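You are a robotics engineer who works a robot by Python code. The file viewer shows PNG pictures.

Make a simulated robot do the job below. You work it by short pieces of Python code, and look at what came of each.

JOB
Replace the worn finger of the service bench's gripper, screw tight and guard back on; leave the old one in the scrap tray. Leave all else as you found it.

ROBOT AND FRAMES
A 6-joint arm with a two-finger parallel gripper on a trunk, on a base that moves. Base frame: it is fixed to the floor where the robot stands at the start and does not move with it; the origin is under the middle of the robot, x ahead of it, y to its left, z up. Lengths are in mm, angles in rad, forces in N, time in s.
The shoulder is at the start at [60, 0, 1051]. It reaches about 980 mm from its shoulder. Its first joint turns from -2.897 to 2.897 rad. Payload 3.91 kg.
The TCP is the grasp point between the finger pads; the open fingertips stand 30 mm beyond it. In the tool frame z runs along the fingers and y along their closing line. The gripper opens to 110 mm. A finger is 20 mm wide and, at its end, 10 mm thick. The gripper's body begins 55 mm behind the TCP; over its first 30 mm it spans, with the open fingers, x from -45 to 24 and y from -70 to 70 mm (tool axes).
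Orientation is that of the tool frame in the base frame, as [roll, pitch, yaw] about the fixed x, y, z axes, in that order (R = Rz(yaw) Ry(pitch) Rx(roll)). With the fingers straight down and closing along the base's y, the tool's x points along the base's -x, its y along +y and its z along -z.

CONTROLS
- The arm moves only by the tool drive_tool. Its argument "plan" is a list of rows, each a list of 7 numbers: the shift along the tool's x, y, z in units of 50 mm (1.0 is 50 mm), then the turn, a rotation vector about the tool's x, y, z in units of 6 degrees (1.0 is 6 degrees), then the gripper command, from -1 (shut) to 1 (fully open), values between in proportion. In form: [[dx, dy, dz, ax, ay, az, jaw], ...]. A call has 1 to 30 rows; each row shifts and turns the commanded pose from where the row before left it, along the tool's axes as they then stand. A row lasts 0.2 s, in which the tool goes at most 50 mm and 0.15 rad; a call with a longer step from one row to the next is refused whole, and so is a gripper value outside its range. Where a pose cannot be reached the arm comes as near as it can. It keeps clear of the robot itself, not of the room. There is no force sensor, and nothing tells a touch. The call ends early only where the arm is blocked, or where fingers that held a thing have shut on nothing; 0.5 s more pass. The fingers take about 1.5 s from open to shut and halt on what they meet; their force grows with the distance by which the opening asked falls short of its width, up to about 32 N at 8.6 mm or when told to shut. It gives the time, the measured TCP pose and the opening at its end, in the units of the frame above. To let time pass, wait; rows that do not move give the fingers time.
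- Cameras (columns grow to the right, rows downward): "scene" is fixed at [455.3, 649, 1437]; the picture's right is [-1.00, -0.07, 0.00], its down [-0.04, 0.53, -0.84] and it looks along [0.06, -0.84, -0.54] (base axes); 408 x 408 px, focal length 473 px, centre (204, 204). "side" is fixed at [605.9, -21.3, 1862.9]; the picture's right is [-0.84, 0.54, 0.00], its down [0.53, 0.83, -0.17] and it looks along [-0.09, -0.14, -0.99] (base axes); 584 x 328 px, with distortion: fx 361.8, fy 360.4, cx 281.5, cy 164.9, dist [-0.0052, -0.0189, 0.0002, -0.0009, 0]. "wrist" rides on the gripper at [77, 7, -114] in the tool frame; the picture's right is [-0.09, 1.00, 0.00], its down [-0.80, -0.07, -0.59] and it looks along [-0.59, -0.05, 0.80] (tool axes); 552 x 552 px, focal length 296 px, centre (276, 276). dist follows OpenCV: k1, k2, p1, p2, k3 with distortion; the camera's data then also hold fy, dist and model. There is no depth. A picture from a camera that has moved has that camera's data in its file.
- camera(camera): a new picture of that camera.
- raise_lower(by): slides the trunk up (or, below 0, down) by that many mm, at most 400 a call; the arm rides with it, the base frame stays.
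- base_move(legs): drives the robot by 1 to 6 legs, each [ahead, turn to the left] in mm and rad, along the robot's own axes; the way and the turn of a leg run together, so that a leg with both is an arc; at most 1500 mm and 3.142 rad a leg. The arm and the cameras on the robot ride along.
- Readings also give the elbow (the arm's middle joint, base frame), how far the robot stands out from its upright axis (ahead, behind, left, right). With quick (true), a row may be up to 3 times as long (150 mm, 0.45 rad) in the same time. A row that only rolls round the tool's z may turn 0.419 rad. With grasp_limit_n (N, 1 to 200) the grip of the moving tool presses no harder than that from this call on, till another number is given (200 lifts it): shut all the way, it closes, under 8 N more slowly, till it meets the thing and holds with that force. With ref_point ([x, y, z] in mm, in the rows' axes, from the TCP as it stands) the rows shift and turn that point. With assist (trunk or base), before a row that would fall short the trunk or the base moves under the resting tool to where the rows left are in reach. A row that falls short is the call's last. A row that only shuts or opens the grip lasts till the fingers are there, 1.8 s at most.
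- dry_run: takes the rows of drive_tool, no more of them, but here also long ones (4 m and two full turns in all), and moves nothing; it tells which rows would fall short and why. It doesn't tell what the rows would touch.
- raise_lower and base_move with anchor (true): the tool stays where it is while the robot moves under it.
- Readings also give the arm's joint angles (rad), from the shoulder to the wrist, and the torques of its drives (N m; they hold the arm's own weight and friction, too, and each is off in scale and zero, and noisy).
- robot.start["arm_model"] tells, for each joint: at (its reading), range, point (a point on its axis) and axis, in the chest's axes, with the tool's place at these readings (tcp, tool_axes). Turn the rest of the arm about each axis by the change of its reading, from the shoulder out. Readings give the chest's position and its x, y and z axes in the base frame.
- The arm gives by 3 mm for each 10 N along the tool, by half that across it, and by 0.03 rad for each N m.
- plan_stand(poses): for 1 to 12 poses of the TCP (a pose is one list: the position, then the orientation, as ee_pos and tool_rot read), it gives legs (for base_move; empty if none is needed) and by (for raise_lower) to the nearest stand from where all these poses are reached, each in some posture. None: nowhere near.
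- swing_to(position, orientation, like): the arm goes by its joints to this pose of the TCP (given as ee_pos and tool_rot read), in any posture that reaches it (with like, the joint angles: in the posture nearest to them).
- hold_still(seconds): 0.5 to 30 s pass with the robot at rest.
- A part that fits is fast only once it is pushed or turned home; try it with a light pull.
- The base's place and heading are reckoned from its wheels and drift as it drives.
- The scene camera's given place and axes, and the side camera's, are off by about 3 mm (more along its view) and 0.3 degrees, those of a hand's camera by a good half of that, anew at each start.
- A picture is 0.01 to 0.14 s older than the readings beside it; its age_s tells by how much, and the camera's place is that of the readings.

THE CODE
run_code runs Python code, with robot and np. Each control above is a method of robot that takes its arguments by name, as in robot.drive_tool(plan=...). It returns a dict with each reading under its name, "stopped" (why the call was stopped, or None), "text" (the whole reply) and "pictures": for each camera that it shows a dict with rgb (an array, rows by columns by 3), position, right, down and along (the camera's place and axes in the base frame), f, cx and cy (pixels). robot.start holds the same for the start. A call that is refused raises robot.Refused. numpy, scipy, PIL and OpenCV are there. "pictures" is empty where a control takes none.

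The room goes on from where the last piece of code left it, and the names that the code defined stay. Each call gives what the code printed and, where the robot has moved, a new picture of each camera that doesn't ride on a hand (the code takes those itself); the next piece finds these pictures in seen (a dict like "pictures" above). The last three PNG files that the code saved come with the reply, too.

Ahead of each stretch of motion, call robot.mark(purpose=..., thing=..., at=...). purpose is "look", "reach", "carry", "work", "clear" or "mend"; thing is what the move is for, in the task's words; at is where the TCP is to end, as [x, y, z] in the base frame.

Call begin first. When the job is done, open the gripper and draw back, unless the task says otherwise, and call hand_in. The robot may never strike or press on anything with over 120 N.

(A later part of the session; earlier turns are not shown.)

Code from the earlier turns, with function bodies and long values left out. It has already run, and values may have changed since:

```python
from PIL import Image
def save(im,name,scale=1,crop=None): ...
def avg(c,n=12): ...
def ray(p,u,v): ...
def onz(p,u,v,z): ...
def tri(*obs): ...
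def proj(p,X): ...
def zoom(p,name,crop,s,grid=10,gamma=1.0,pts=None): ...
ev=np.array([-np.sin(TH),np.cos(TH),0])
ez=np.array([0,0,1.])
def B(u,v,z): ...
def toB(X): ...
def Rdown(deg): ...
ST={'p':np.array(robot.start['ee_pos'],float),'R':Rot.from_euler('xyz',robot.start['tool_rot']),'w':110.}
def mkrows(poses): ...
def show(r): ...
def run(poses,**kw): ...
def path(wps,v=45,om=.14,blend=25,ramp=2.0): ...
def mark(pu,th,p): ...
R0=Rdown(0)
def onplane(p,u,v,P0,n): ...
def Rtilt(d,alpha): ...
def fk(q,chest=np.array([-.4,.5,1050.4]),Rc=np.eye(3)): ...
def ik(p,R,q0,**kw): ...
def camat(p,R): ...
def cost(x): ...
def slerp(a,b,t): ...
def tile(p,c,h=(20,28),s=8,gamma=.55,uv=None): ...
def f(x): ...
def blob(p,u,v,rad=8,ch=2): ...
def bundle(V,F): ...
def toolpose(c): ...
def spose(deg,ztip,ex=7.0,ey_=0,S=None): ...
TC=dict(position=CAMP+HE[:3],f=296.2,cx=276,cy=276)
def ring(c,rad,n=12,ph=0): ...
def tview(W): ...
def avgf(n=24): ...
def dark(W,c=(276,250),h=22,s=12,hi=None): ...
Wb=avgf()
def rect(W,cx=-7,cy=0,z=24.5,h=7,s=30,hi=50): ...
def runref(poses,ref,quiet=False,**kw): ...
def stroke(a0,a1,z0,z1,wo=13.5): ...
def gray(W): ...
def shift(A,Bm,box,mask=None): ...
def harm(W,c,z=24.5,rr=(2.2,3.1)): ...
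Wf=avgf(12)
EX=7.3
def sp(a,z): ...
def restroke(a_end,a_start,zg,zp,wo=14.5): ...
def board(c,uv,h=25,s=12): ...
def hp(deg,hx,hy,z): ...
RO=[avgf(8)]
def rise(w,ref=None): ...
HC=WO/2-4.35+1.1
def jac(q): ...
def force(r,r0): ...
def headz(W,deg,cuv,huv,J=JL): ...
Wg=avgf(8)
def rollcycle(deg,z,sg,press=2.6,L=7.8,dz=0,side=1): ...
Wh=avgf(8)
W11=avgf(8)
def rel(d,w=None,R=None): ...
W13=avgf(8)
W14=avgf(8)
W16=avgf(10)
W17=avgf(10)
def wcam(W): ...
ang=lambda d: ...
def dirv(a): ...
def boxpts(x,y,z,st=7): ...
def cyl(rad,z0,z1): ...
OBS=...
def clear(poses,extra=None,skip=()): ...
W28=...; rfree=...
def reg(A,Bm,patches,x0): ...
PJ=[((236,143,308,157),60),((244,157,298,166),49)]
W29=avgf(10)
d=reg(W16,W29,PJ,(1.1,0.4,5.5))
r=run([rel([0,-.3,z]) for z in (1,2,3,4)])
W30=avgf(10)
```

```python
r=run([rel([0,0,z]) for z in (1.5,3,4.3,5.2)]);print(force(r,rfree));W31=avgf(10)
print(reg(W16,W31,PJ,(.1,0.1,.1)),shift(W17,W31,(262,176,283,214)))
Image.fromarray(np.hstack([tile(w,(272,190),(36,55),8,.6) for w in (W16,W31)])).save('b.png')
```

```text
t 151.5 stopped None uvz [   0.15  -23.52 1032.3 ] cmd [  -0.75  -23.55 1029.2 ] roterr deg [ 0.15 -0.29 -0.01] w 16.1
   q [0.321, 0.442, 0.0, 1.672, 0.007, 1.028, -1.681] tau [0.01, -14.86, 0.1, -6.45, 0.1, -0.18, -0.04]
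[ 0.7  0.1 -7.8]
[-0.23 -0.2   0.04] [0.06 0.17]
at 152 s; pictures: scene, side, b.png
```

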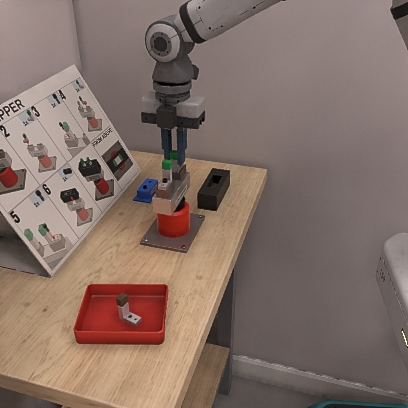

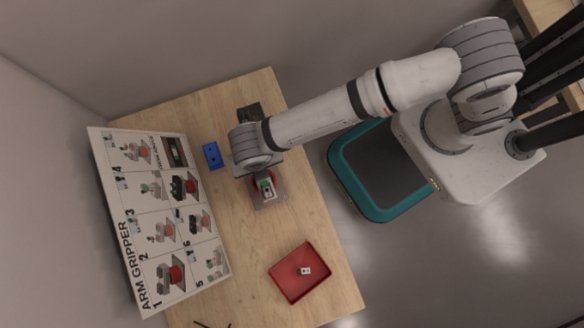

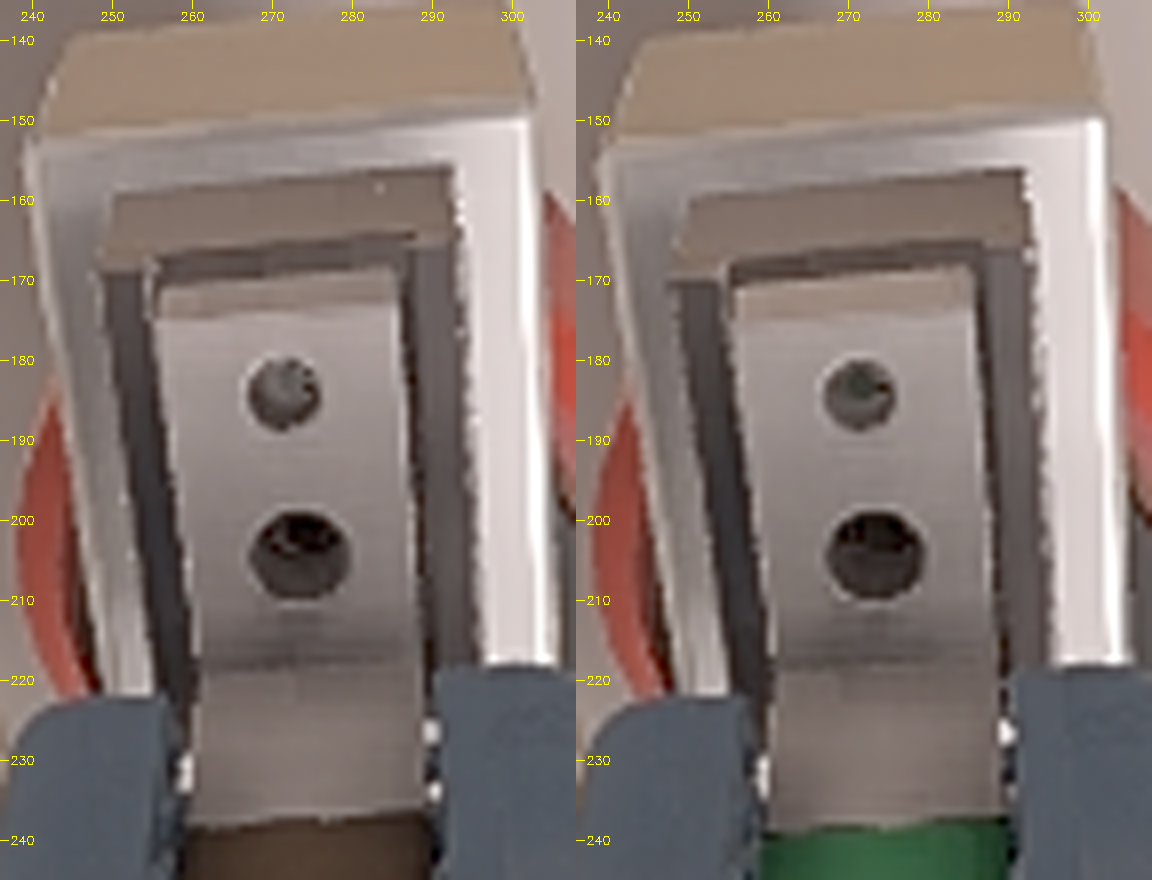

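```python
mark('clear','new finger',B(-.7,-70,1050))
r=run([rel([0,0,-2]),rel([0,0,-2],32)]);W32=avgf(8)
OBS['new']=((-9,8),(-28,-16),(990,1028))
T=B(108.9,-117.8,917)
mark('reach','screw',T-ez*14)
ps=path([(B(-.7,-80,1055),R0,30),(B(105,-117,1005),R0,22),(T,R0,20)],v=32,blend=35,ramp=3.5);clear(ps)
r=run(ps);rfree=r;W33=avgf(8)
Image.fromarray(np.hstack([tile(W32,(272,200),(36,55),8,.6)]+[tile(w,(274,220),(36,55),8,.5) for w in (W14,W33)])).save('b.png')
PB=[((258,180,282,204),32.5),((266,236,287,260),28)]
print(reg(W14,W33,PB,(0,0,11.5)))
```

```text
t 152.4 stopped None uvz [  -0.05  -23.05 1030.9 ] cmd [  -0.75  -23.55 1031.2 ] roterr deg [ 0.03 -0.46 -0.18] w 32.0
   q [0.321, 0.442, 0.0, 1.676, 0.007, 1.025, -1.681] tau [-0.21, -18.8, 0.2, -8.49, 0.0, -0.05, 0.01]
12 rows {('fing', 'fixture'): (29.7, 0), ('fing', 'jaws'): (7.7, 0), ('fing', 'good'): (30.7, 0), ('fing', 'new'): (7.0, 1), ('fing', 'block'): (6.0, 11)}
t 155.2 stopped None uvz [ 110.58 -117.8   917.6 ] cmd [ 108.9 -117.8  917. ] roterr deg [-0.03 -0.17 -0.13] w 22.1
   q [0.443, 0.864, 0.0, 1.248, 0.002, 1.028, -1.801] tau [0.26, -25.1, 0.11, -8.17, 0.0, -0.06, -0.04]
[ 0.04  0.79 11.85]
at 155 s; pictures: scene, side, b.png
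```

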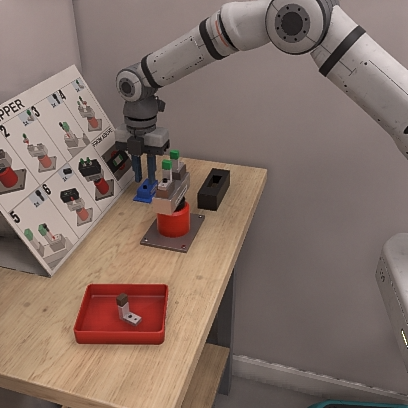

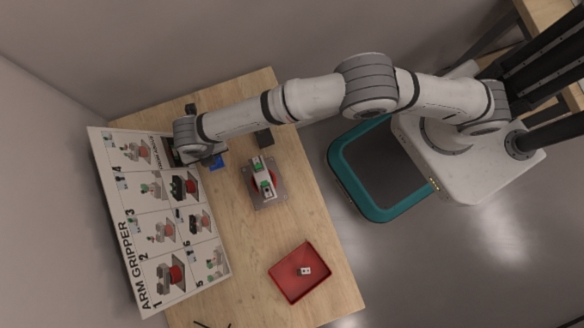

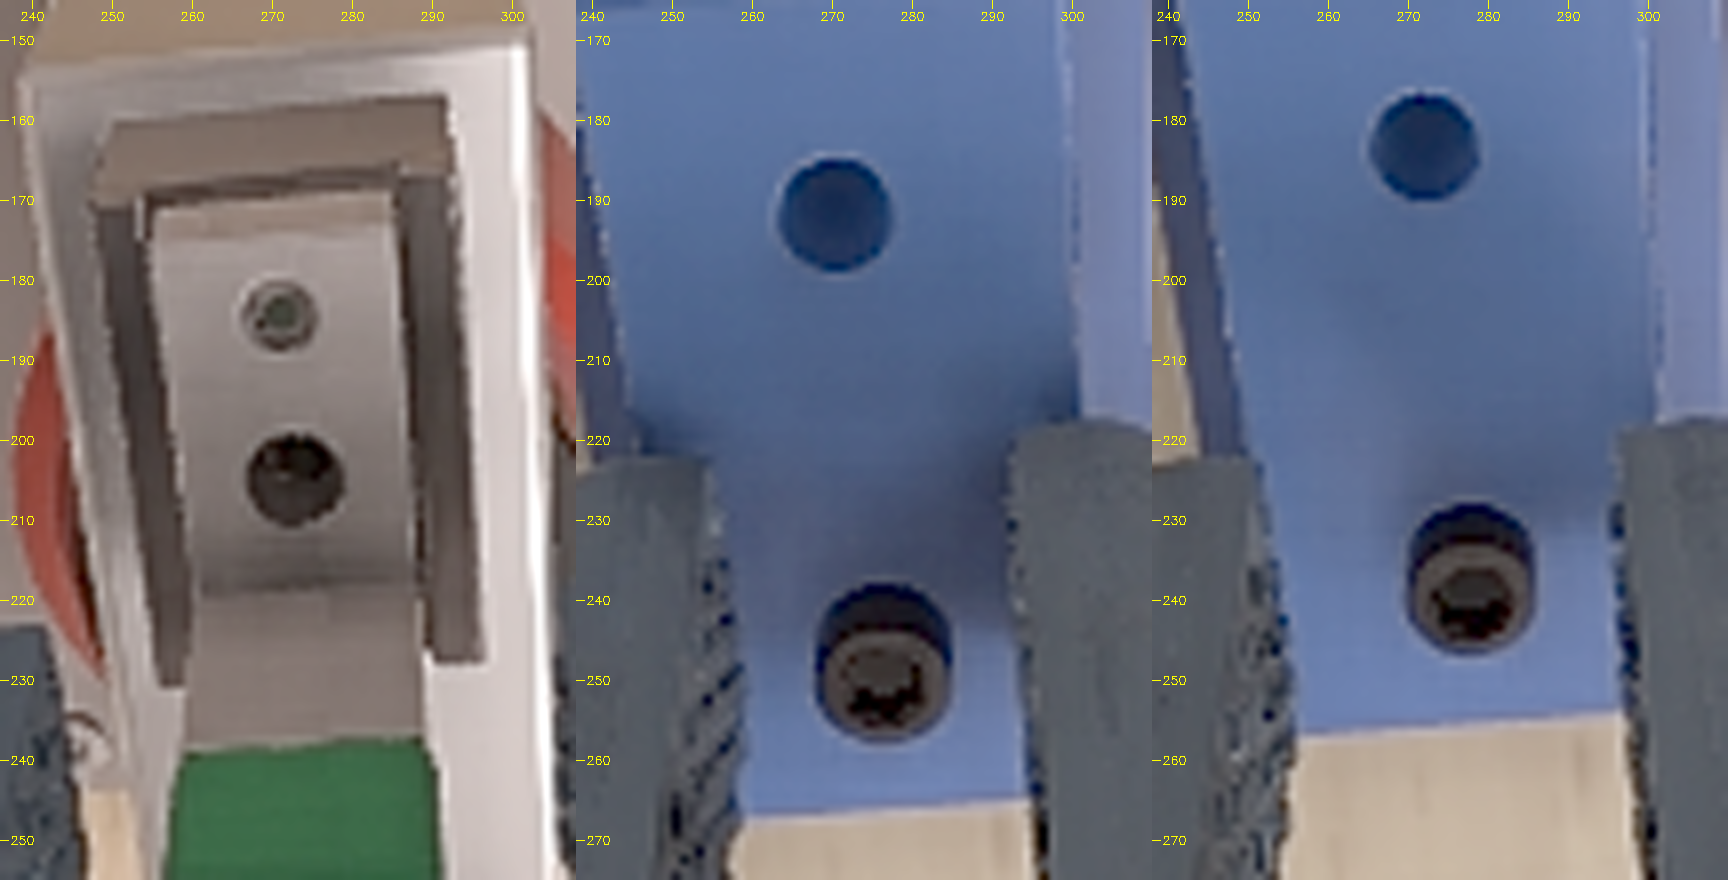

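```python
r=run([rel([-.1,.3,4]),rel([-.2,.6,9]),rel([-.2,.7,12.5]),rel([-.2,.7,13.8]),rel([-.2,.7,13.8],0)]);print(force(r,rfree));W34=avgf(8)
Image.fromarray(np.hstack([tile(w,(274,220),(36,55),8,.5) for w in (W13,W34)])).save('b.png')
print(reg(W14,W34,PB[:1],(0,0,-2)),shift(W13,W34,(270,245,282,264)))
```

```text
t 156.9 stopped None uvz [ 108.35 -117.47  904.2 ] cmd [ 108.2 -117.6  903.2] roterr deg [-0.03 -0.06 -0.13] w 8.4
   q [0.445, 0.88, 0.0, 1.262, 0.0, 1.002, -1.801] tau [-0.79, -23.39, 0.12, -7.9, 0.06, -0.14, 0.01]
[ 0.8  0.6 -2.1]
[-0.05 -0.85 -3.36] [0.12 0.03]
at 157 s; pictures: scene, side, b.png
```

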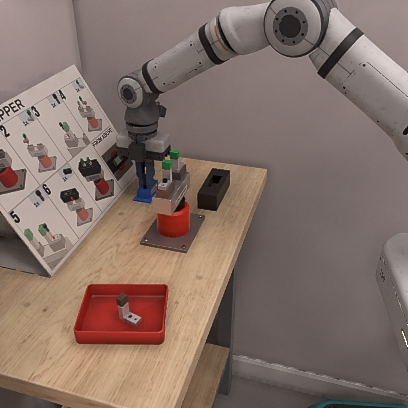

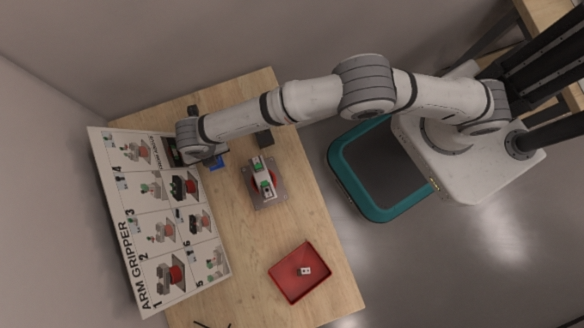

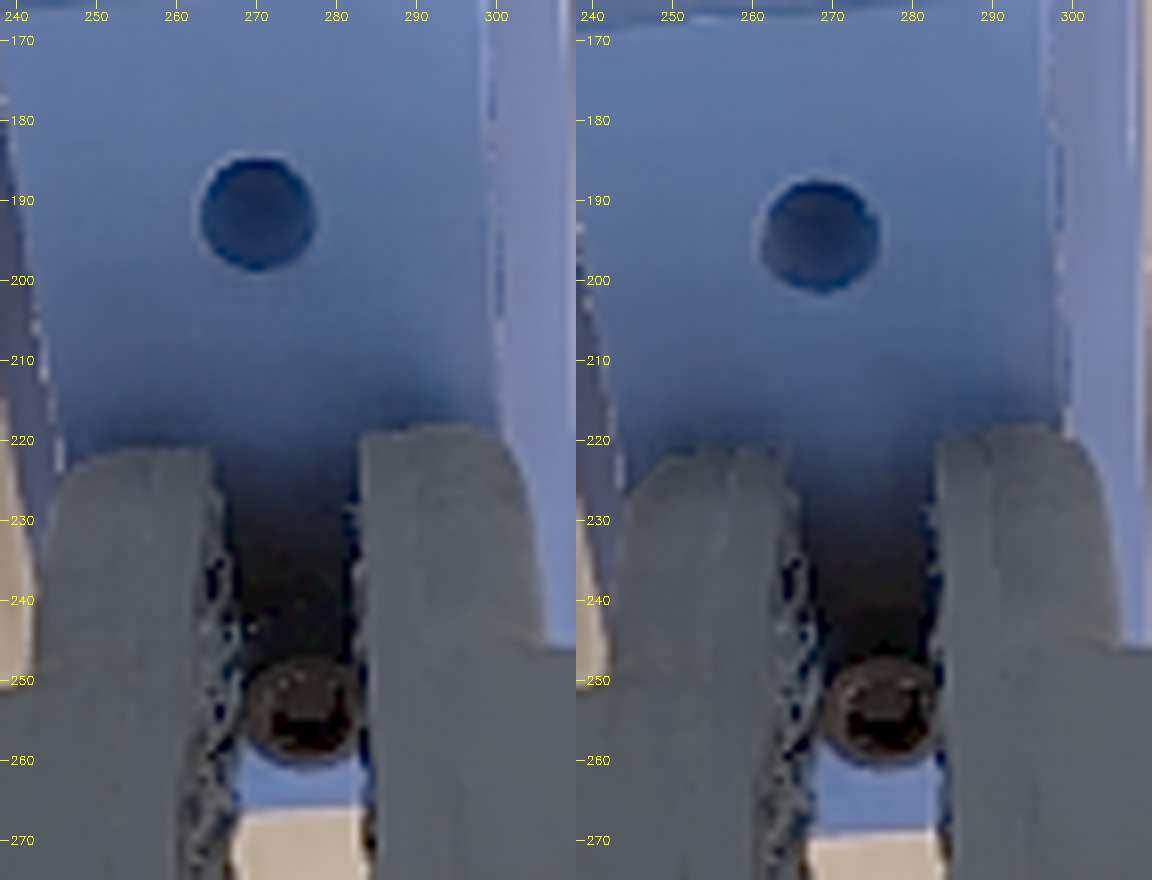

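```python
held=boxpts((-12.5,-3),(-4.6,4.6),(24,42),3)
T=spose(0,1005.5,8.2)[0]
mark('carry','screw',spose(0,991,8)[0])
ps=[rel([0,0,-z]) for z in (2,6,12,20)]
sv=dict(ST);ST['p']=ps[-1][0]
ps+=path([(B(100,-114,1035),R0,0),(B(2,-72,1052),R0,0),(T-ev*7+ez*5,R0,0)],v=32,blend=35,ramp=2.5)+[(T-ev*3.5+ez*2.5,R0,0),(T-ev*1+ez*1,R0,0),(T,R0,0)];ST.update(sv);clear(ps,held)
r=run(ps);rfree=r;W35=avgf(10)
PS=[((240,180,306,197),55),((247,197,298,208),41)]
print(reg(Wh,W35,PS,(0,0,11)),reg(Wg,W35,[((240,182,306,199),53),((247,199,298,210),39)],(0,0,14)),shift(W11,W35,(270,231,282,262)))
Image.fromarray(np.hstack([tile(w,(274,220),(36,55),8,.5) for w in (Wg,W35,W11)])).save('b.png')
```

```text
17 rows {('fing', 'block'): (0.0, 0), ('fing', 'table'): (22.6, 0), ('held', 'block'): (0.0, 0), ('held', 'table'): (10.6, 0), ('fing', 'jaws'): (10.5, 16), ('held', 'jaws'): (0.0, 15), ('held', 'fixture'): (21.5, 16), ('fing', 'new'): (5.4, 16), ('held', 'new'): (2.9, 16), ('fing', 'fixture'): (33.5, 16)}
t 160.8 stopped None uvz [  -0.09  -42.92 1035.9 ] cmd [  -0.75  -43.4  1035.5 ] roterr deg [ 0.09 -0.17 -0.13] w 8.4
   q [0.358, 0.442, 0.0, 1.663, 0.002, 1.037, -1.716] tau [-0.14, -18.99, 0.15, -8.5, 0.02, 0.03, -0.01]
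[-0.24  0.5   9.1 ] [-0.12  0.04 12.42] [0.13 0.42]
at 161 s; pictures: scene, side, b.png
```

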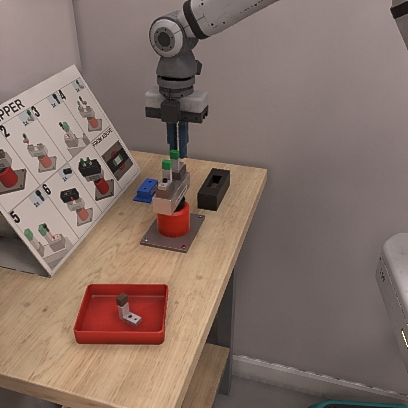

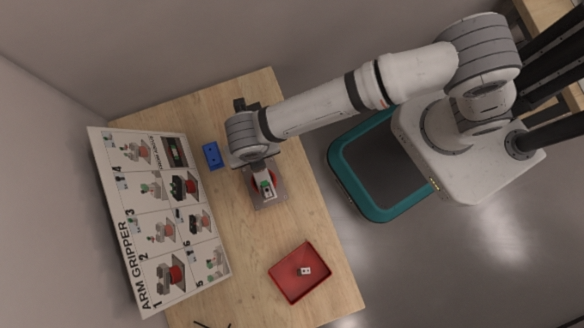

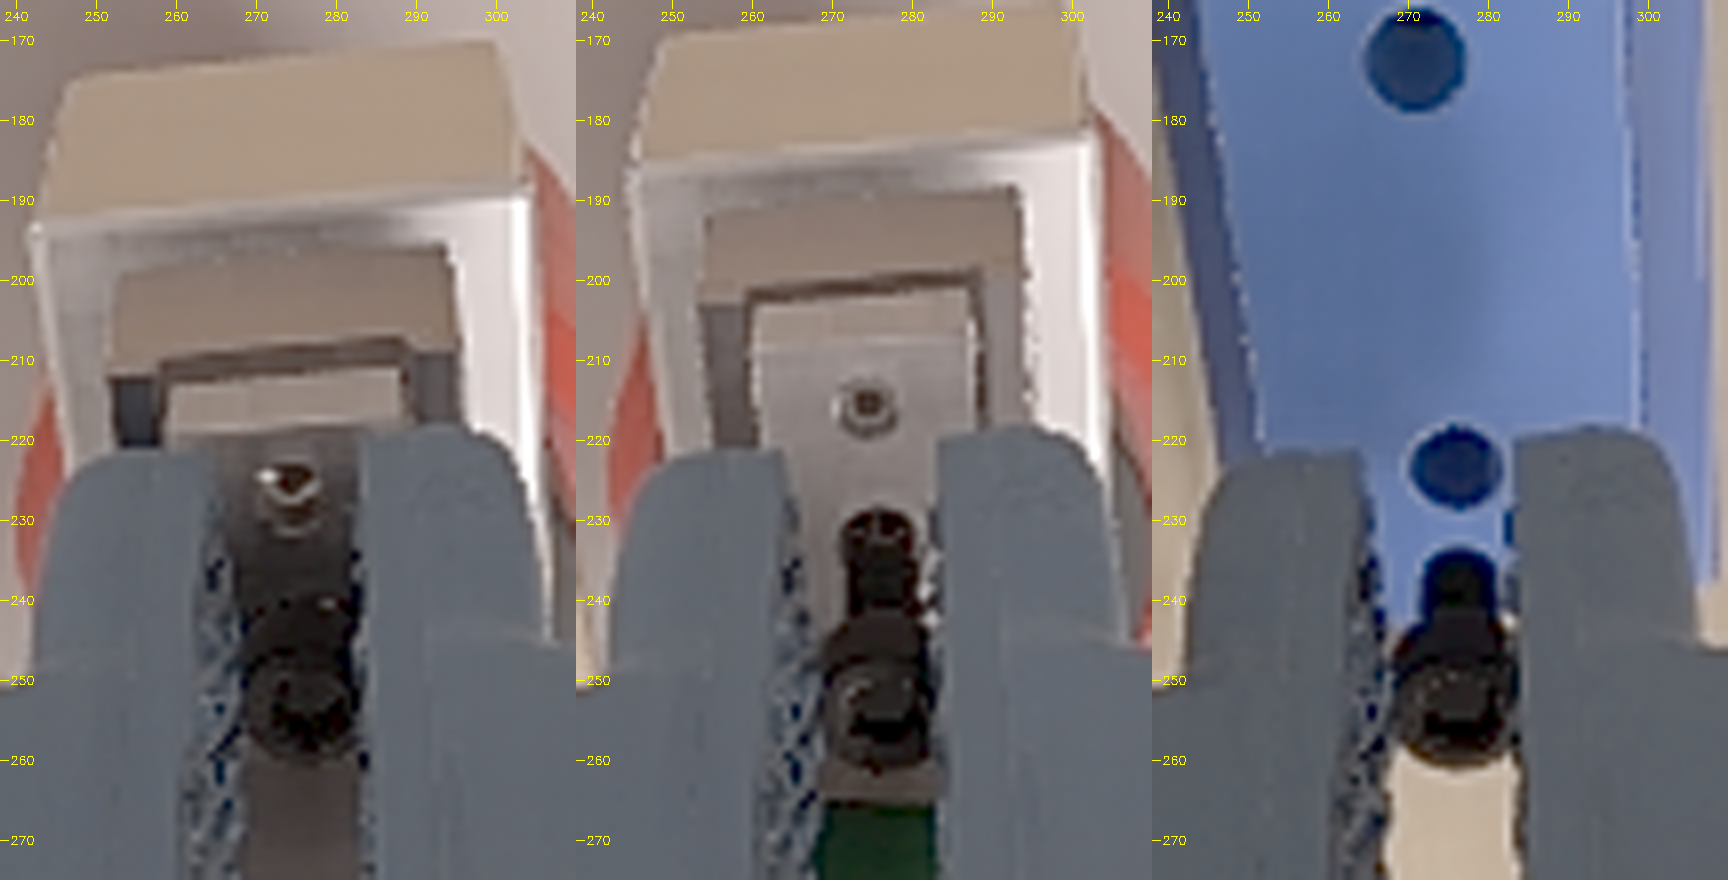

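```python
PG=[((240,182,306,199),53),((247,199,298,210),39)]
r=run([rel([0,0,z]) for z in (1.5,3.5,5.5,7)]);Fz=force(r,rfree);print(Fz);W36=avgf(8)
print(reg(Wg,W36,PG,(0,0,6.5)),shift(W35,W36,(270,244,282,262)))
ims=[W36]
if Fz[2]>-1.5:
    r=run([rel([0,0,z]) for z in (1.5,3,4.5,5.5)]);Fz=force(r,rfree);print(Fz);W37=avgf(8);ims.append(W37)
    print(reg(Wg,W37,PG,(0,0,1)),shift(W35,W37,(270,244,282,262)))
Image.fromarray(np.hstack([tile(w,(274,220),(36,55),8,.5) for w in [Wg]+ims])).save('b.png')
```

```text
t 161.9 stopped None uvz [  -0.47  -43.52 1029.4 ] cmd [  -0.75  -43.4  1028.5 ] roterr deg [ 0.09 -0.17 -0.13] w 8.4
   q [0.358, 0.449, 0.0, 1.67, 0.002, 1.023, -1.716] tau [0.1, -18.74, 0.25, -8.35, 0.04, -0.08, -0.05]
[ 0.4 -0.1 -0.8]
[-0.11 -0.09  5.53] [-0.16 -0.08]
t 162.9 stopped None uvz [  -1.96  -43.23 1022.3 ] cmd [  -0.75  -43.4  1023.  ] roterr deg [ 0.09 -0.17 -0.13] w 8.3
   q [0.358, 0.454, 0.0, 1.679, 0.002, 1.007, -1.716] tau [-0.1, -17.93, 0.24, -8.09, -0.01, 0.17, -0.03]
[-0.4 -0.1 -1.2]
[-0.67  0.19  0.46] [0.15 0.22]
at 163 s; pictures: scene, side, b.png
```

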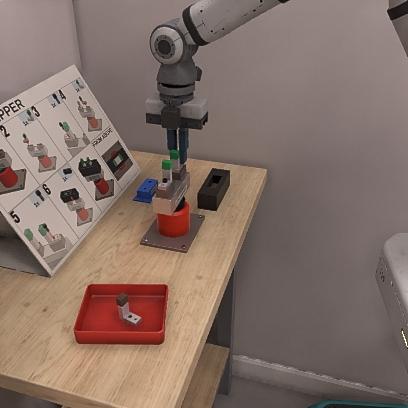

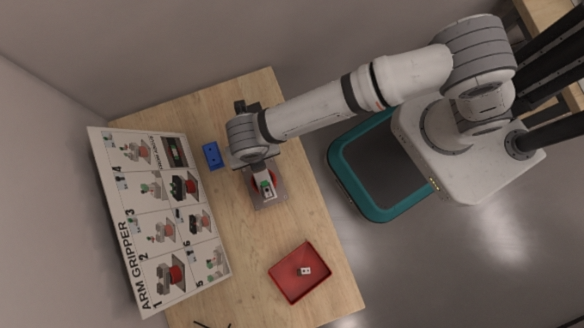

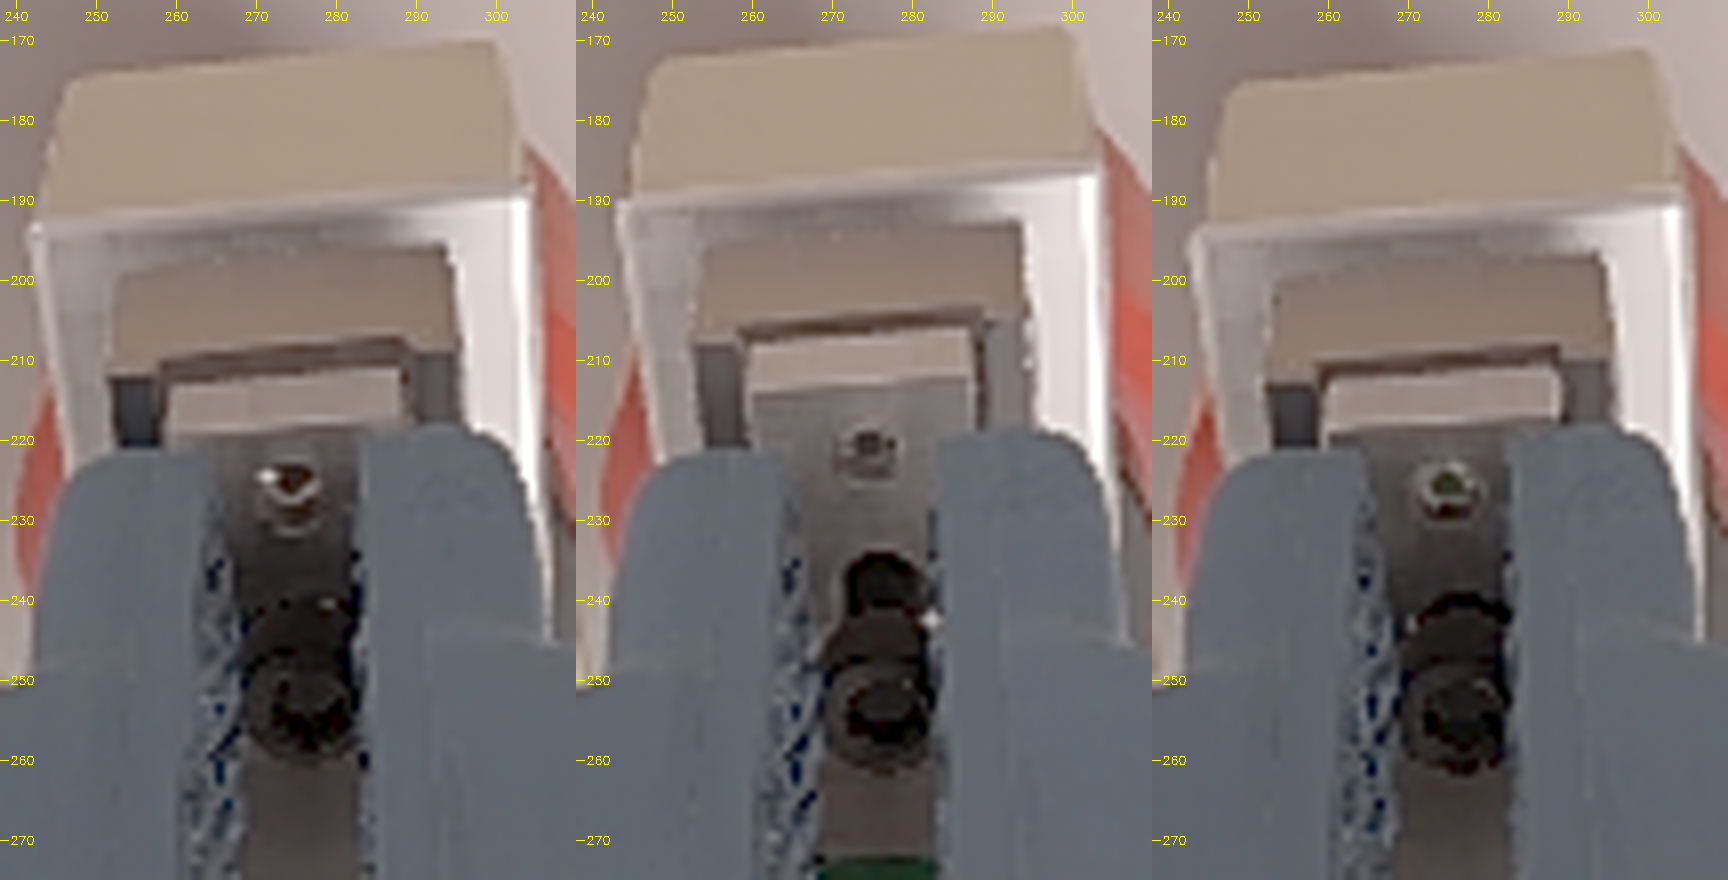

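```python
mark('work','screw',spose(-26,990.3,8.2)[0])
r=runref([(*spose(0,991.5,8.2),0),(*spose(0,990.4,8.2),0)]+[(*spose(a,990.3,8.2),0) for a in (-6,-16,-26)],[-8.2,0,0]);print(force(r,rfree))
TI=[avgf(8)]
Image.fromarray(np.hstack([tile(w,(274,235),(36,50),8,.5) for w in (Wb,TI[0])])).save('b.png')
```

```text
t 164.6 stopped None uvz [  -4.86  -42.64 1023.5 ] cmd [  -4.34  -42.57 1020.3 ] roterr deg [ 0.03 -0.06 -0.11] w 8.3
   q [0.358, 0.449, 0.0, 1.689, 0.002, 1.004, -1.262] tau [0.22, -15.22, 0.29, -5.91, 0.13, -0.15, -0.03]
[ 0.5  0.1 -7.9]
at 165 s; pictures: scene, side, b.png
```

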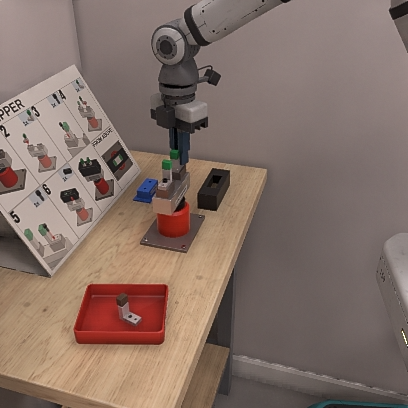

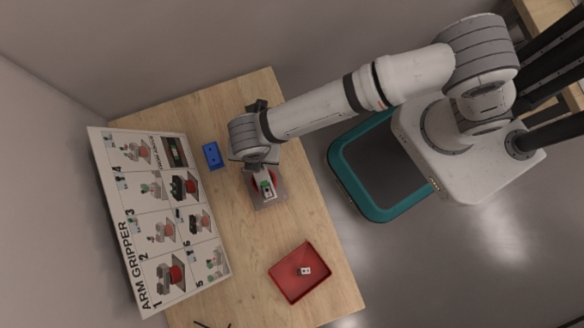

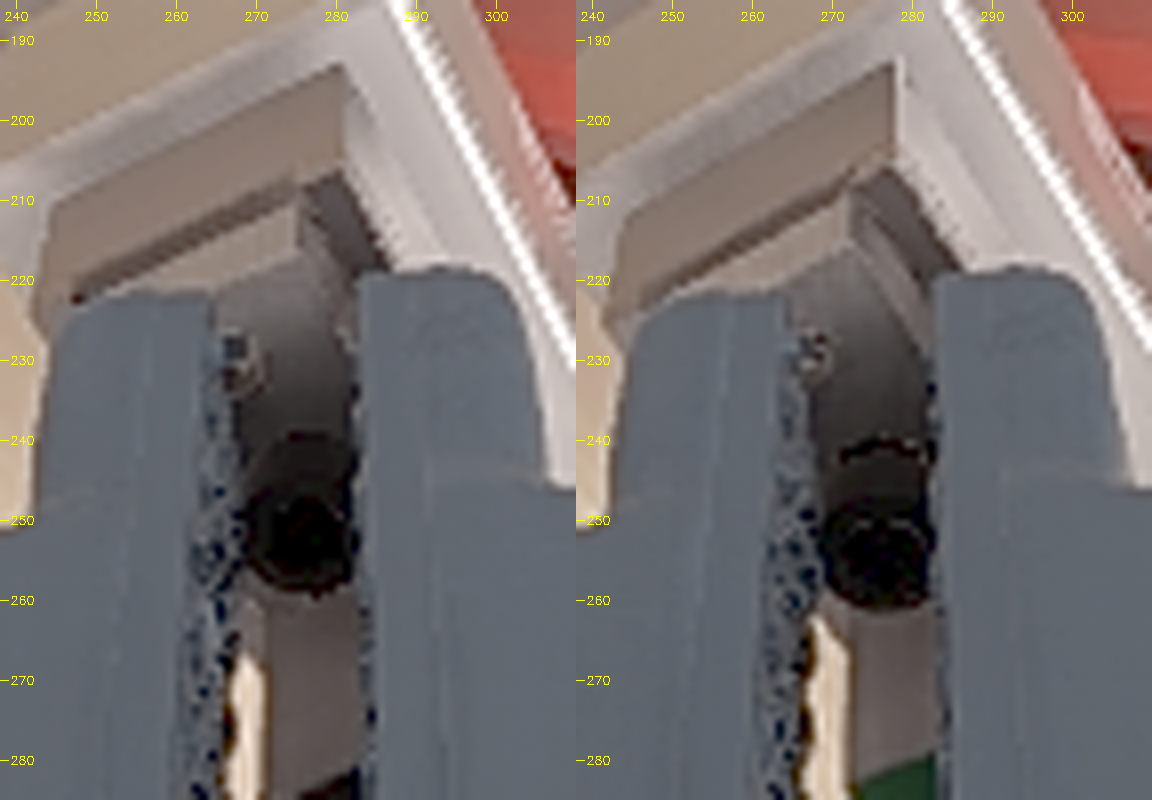

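```python
JR=B(-12.5,-53.5,983.7)
print('tight',headz(Wb,-22,(280.7,206.3),(276.3,251.6),JR),'now',headz(TI[0],-26,(277.4,205.6),(276.4,254.3),JR))
print('Wf',headz(Wf,0,(295,209.8),(276.3,252.4),JR),'Wg',headz(Wg,0,(295,208.73),(276.3,253.1),JR),'W37',headz(W37,0,(295.4,209.6),(276.4,254.4),JR))
print(shift(Wg,W37,(245,185,305,211)),shift(Wg,W37,(270,244,282,263)),shift(Wb,TI[0],(270,244,282,263)))
print('last free',headz(RO[-1],35,(289.4,201.6),(290,250.6)))
Image.fromarray(np.hstack([tile(w,(276,234),(16,34),12,.45) for w in (Wb,TI[0],Wg,W37)])).save('b.png')
```

```text
tight [ -0.43 -35.03 993.99] now [ -0.68 -34.93 998.45]
Wf [ -0.71 -34.9  995.68] Wg [ -0.66 -34.9  997.71] W37 [ -0.32 -34.9  998.84]
[0.31 0.65] [0.22 0.69] [-0.04  2.1 ]
last free [ -0.38 -34.64 999.11]
at 165 s; pictures: b.png
```

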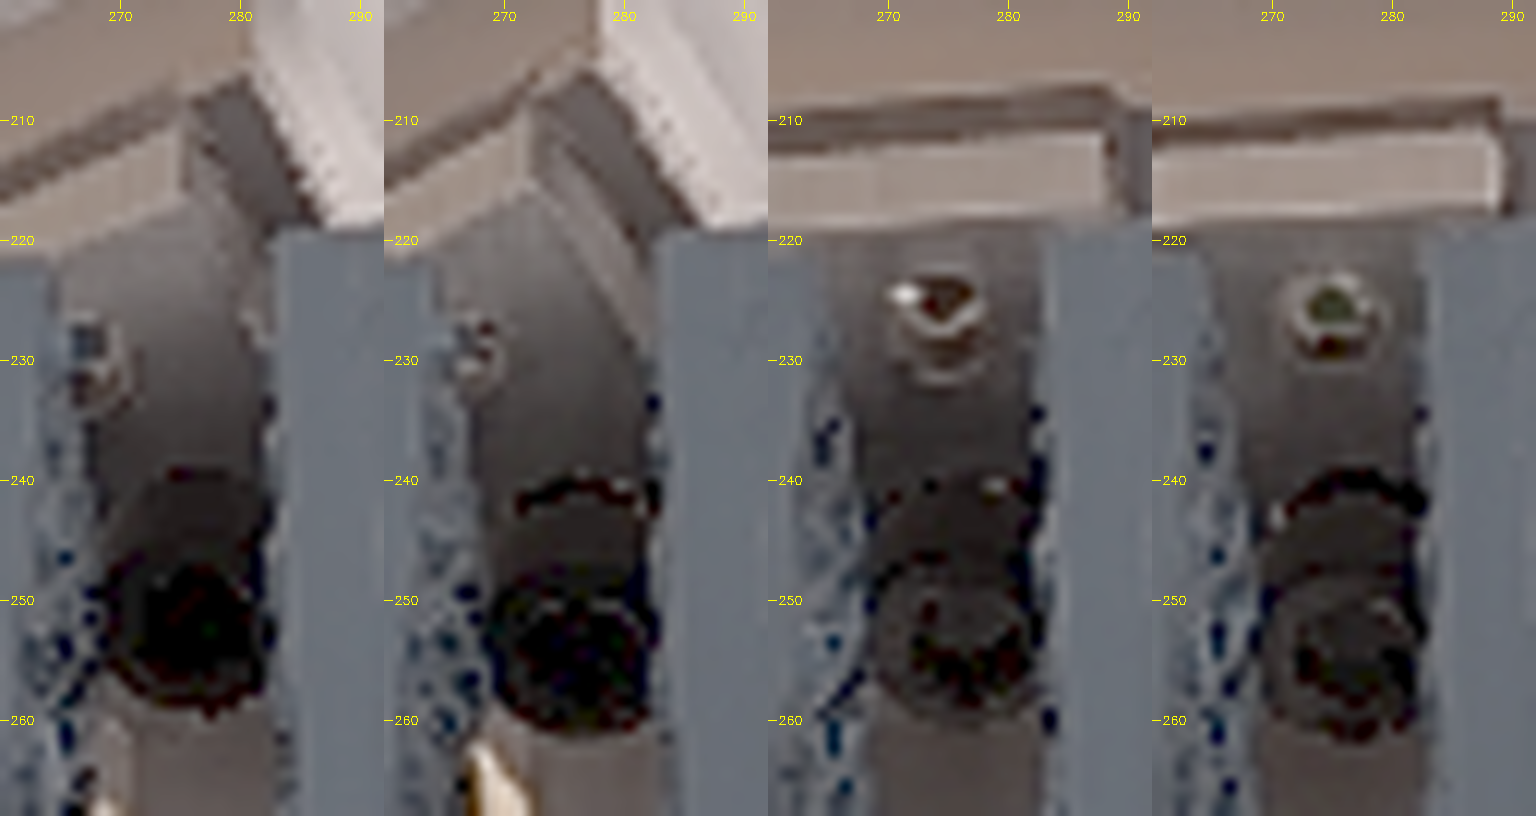

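```python
def tstroke(zg,zp,wo=14.5,a=26):
    fr=(.24,.5,.76,1);z0=max(ST['p'][2]-30,zg)
    ps=[(ST['p'],ST['R'],wo),(*sp(-a+7,z0),wo)]+[(*sp(-a+7+(2*a-7)*f,z0+(zg-z0)*f),wo) for f in (.27,.54,.81,1)]+[(*sp(a,zg),0)]
    return ps+[(*sp(a-2*a*f,zg+(zp-zg)*min(1,f*1.5)),0) for f in fr]
NT=0
for zg,zp in [(991.6,990.2),(991.5,990.1),(991.4,990.0),(991.0,992.8)]:
    r=runref(tstroke(zg,zp),[-EX,0,0]);TI.append(avgf(8));NT+=1
    print(NT,force(r,rfree),'jaw',shift(TI[0],TI[-1],(245,185,295,211)),'head',shift(TI[0],TI[-1],(270,245,282,264)))
Image.fromarray(np.hstack([tile(w,(276,234),(16,34),10,.45) for w in TI])).save('b.png')
```

```text
t 168.1 stopped None uvz [  -3.82  -42.72 1022.9 ] cmd [  -3.95  -41.76 1020.2 ] roterr deg [ 0.15 -0.17 -0.06] w 8.5
   q [0.354, 0.449, 0.0, 1.695, 0.0, 0.995, -1.257] tau [0.14, -16.62, 0.17, -7.67, 0.17, -0.13, -0.06]
1 [ 0.9  0.3 -3.9] jaw [ 0.11 -1.55] head [ 0.05 -0.94]
t 172.0 stopped None uvz [  -4.75  -42.2  1021.9 ] cmd [  -3.95  -41.76 1020.1 ] roterr deg [ 0.03 -0.06  0.11] w 8.7
   q [0.356, 0.45, 0.0, 1.689, 0.002, 1.0, -1.255] tau [-0.89, -16.68, 0.12, -7.44, 0.48, -0.6, -0.07]
2 [ 2.7  1.7 -5.6] jaw [ 0.22 -0.2 ] head [0.19 0.25]
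t 175.6 stopped None uvz [  -3.06  -42.45 1021.2 ] cmd [  -3.95  -41.76 1020.  ] roterr deg [ 0.15 -0.06  0.23] w 8.6
   q [0.356, 0.45, 0.0, 1.693, 0.002, 0.997, -1.255] tau [-0.79, -17.22, 0.26, -7.45, 0.08, -0.01, 0.01]
3 [ 0.2  0.5 -3.3] jaw [ 0.08 -0.33] head [0.38 0.18]
t 179.3 stopped None uvz [  -2.73  -42.07 1021.3 ] cmd [  -3.95  -41.76 1022.8 ] roterr deg [-0.26 -0.    0.06] w 8.7
   q [0.354, 0.452, 0.0, 1.688, 0.002, 1.005, -1.255] tau [-0.45, -21.83, 0.11, -10.7, 0.07, -0.46, 0.02]
4 [2.  0.1 4.5] jaw [-0.21 -0.99] head [ 0.18 -0.6 ]
at 179 s; pictures: scene, side, b.png
```

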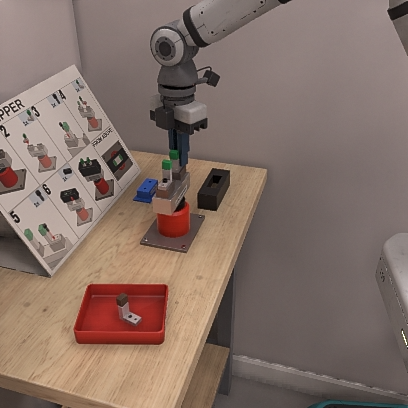

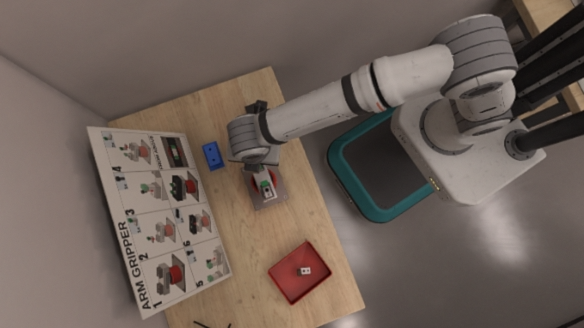

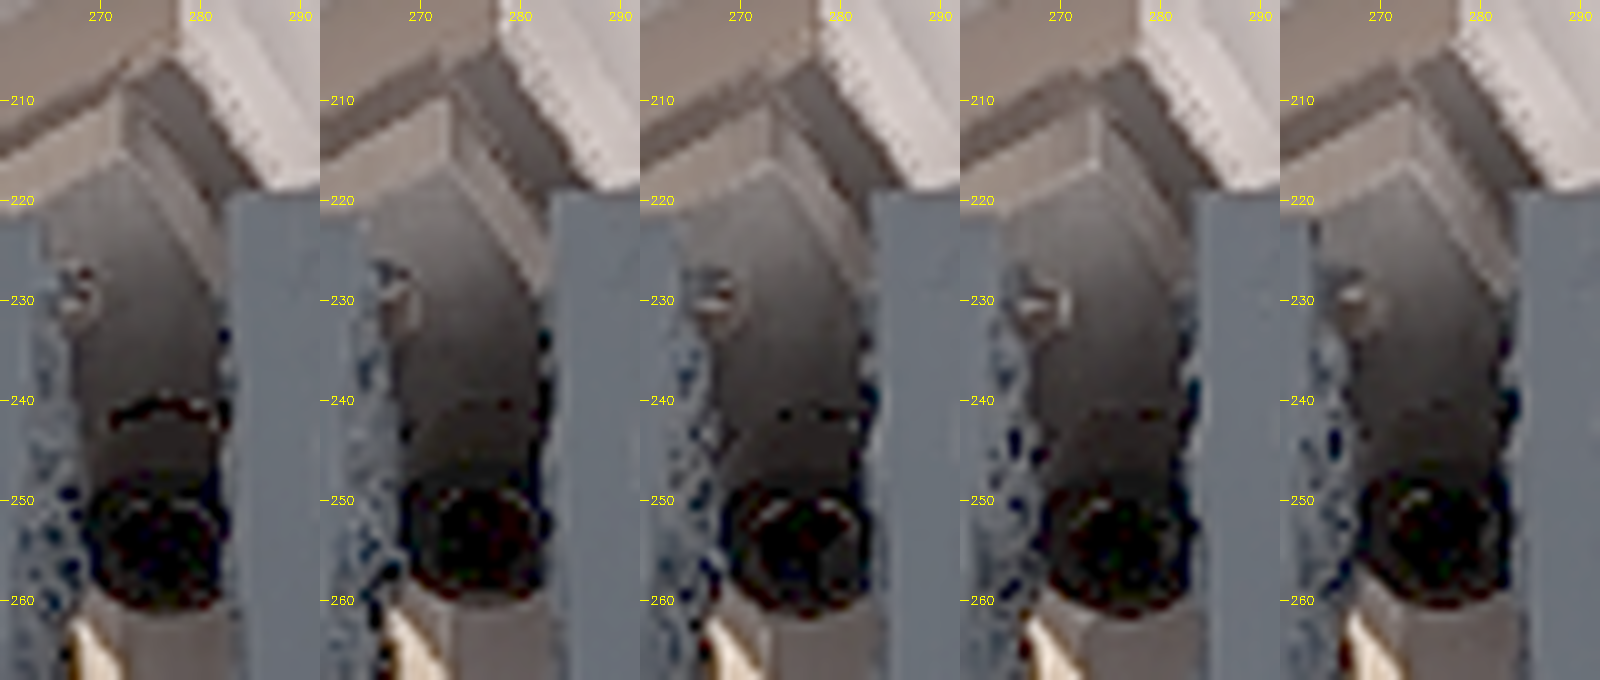

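```python
ps=[(ST['p'],ST['R'],15)]+[(*sp(a,991.8),15) for a in (-18,-10,-2,6,14)]+[(*spose(22,991.8,EX,-1),23),(*spose(29,991.8,EX,-4),30),hp(35,-7.8,HC-4.2,991.8)]
r=run(ps);RO.append(avgf(8));print(rise(RO[-1]))
def downcycle(z):
    c_=rollcycle(35,z,-1,dz=-.4);return c_[2:]+[hp(35,3,HC-4.2,z-.4),hp(35,-5.5,HC-4.2,z-.4),hp(35,-7.8,HC-4.2,z-.4)]
r=run(downcycle(991.8)[:-1]+downcycle(991.4));RO.append(avgf(8));print(rise(RO[-1]))
Image.fromarray(np.hstack([tile(w,(290,240),(30,48),9,.5) for w in (RO[0],RO[-2],RO[-1])])).save('a.png')
```

```text
t 181.8 stopped None uvz [  10.59  -36.07 1020.4 ] cmd [   9.91  -37.26 1021.8 ] roterr deg [ 0.15 -0.17  0.04] w 30.4
   q [0.344, 0.482, 0.0, 1.639, 0.003, 1.021, -2.313] tau [0.02, -18.89, 0.07, -8.47, 0.0, 0.03, 0.05]
(array([0.57, 1.04]), array([0.41, 1.96]), np.float64(0.97))
t 186.3 stopped None uvz [   9.92  -35.81 1020.3 ] cmd [   9.91  -37.26 1021.  ] roterr deg [ 0.15 -0.29  0.15] w 30.4
   q [0.342, 0.48, 0.0, 1.644, 0.005, 1.018, -2.309] tau [0.46, -18.78, 0.14, -8.78, -0.07, -0.02, -0.05]
(array([ 0.37, -0.29]), array([0.52, 0.65]), np.float64(0.99))
at 186 s; pictures: scene, side, a.png
```

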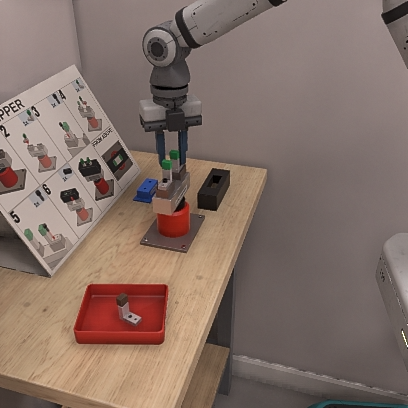

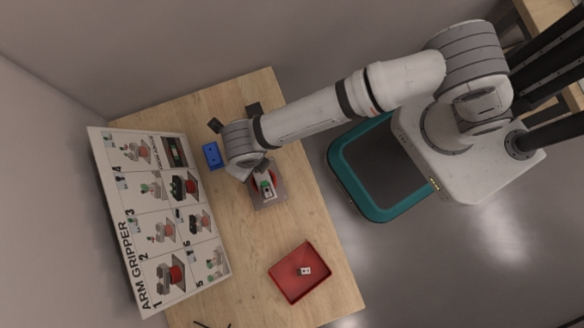

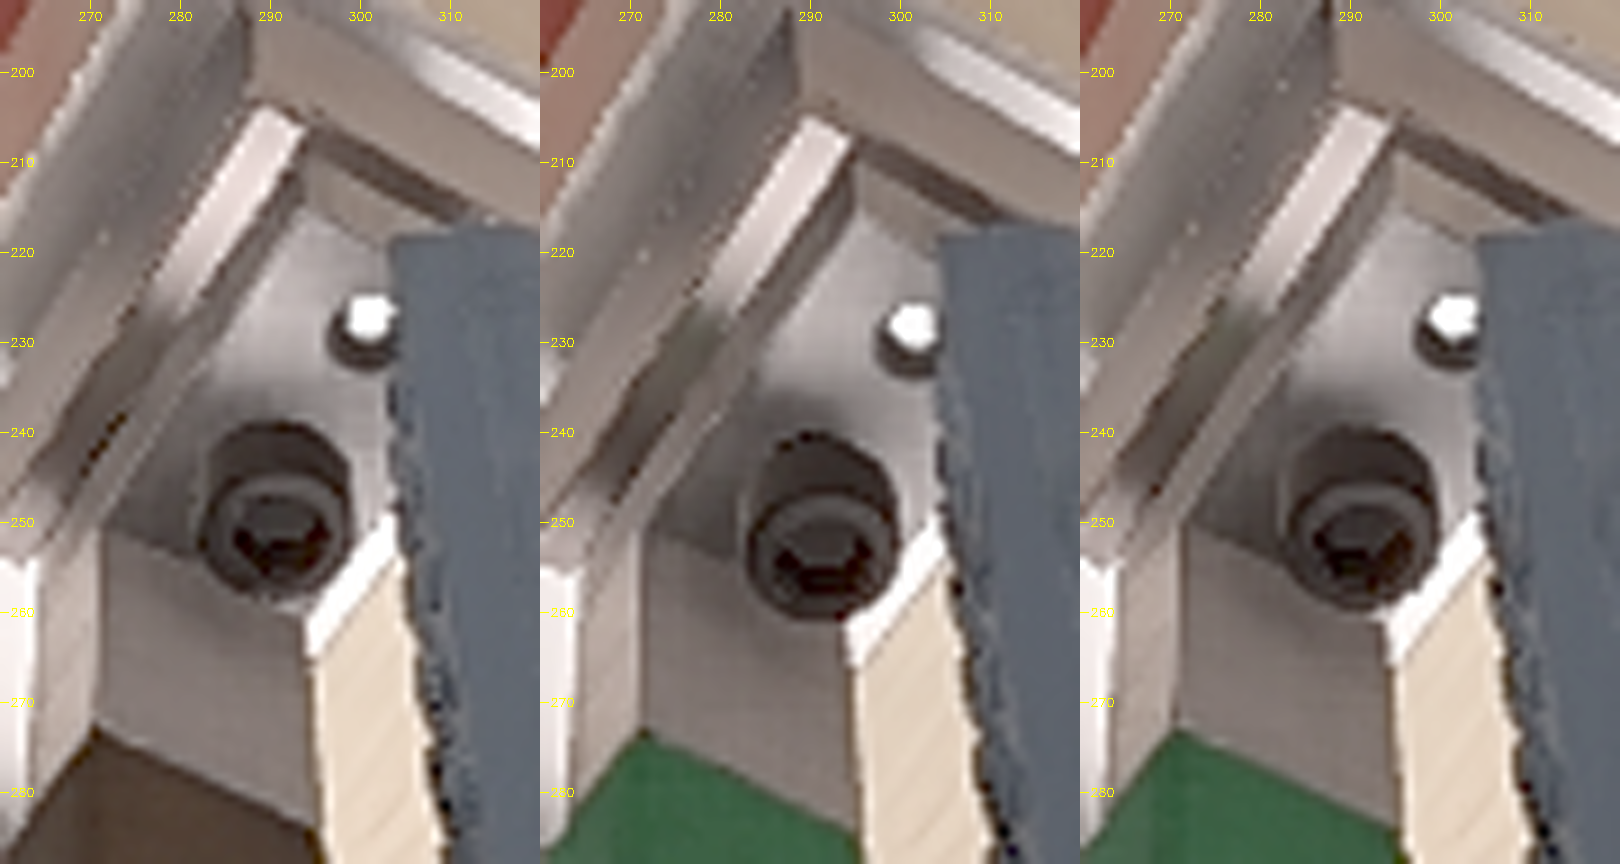

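```python
ps=[(*spose(30,991.2,EX,-4),24),(*sp(26,991),15),(*sp(26,991),0),(*sp(20,989.8),0),(*sp(8,989.5),0),(*sp(-4,989.5),0),(*sp(-16,989.5),0),(*sp(-26,989.5),0)]
r=runref(ps,[-EX,0,0]);TI.append(avgf(8));NT+=1
print(NT,force(r,rfree),'jaw',shift(TI[0],TI[-1],(245,185,295,211)),'head',shift(TI[0],TI[-1],(270,245,282,264)))
r=run([(*sp(-26,992),0),(*sp(-26,994),0)]);TI.append(avgf(8))
print(NT,force(r,rfree),'jaw',shift(TI[0],TI[-1],(245,185,295,211)),'head',shift(TI[0],TI[-1],(270,245,282,264)))
Image.fromarray(np.hstack([tile(w,(276,234),(16,34),10,.45) for w in TI[-3:]])).save('b.png')
```

```text
t 189.0 stopped None uvz [  -4.83  -41.81 1020.1 ] cmd [  -3.95  -41.76 1019.5 ] roterr deg [ 0.15 -0.17 -0.11] w 8.8
   q [0.356, 0.45, 0.0, 1.693, 0.003, 0.995, -1.26] tau [-0.39, -17.52, 0.16, -7.83, -0.03, -0.35, -0.01]
5 [ 1.4 -0.2 -3.5] jaw [0.24 0.28] head [0.38 0.15]
t 189.6 stopped None uvz [  -4.74  -41.79 1020.1 ] cmd [  -3.95  -41.76 1024.  ] roterr deg [-0.03  0.06 -0.11] w 8.8
   q [0.354, 0.45, 0.0, 1.693, 0.0, 0.998, -1.257] tau [-0.97, -21.56, 0.17, -11.71, 0.23, -0.48, 0.03]
5 [2.8 0.8 5.8] jaw [0.13 0.32] head [0.5 0.1]
at 190 s; pictures: scene, side, b.png
```

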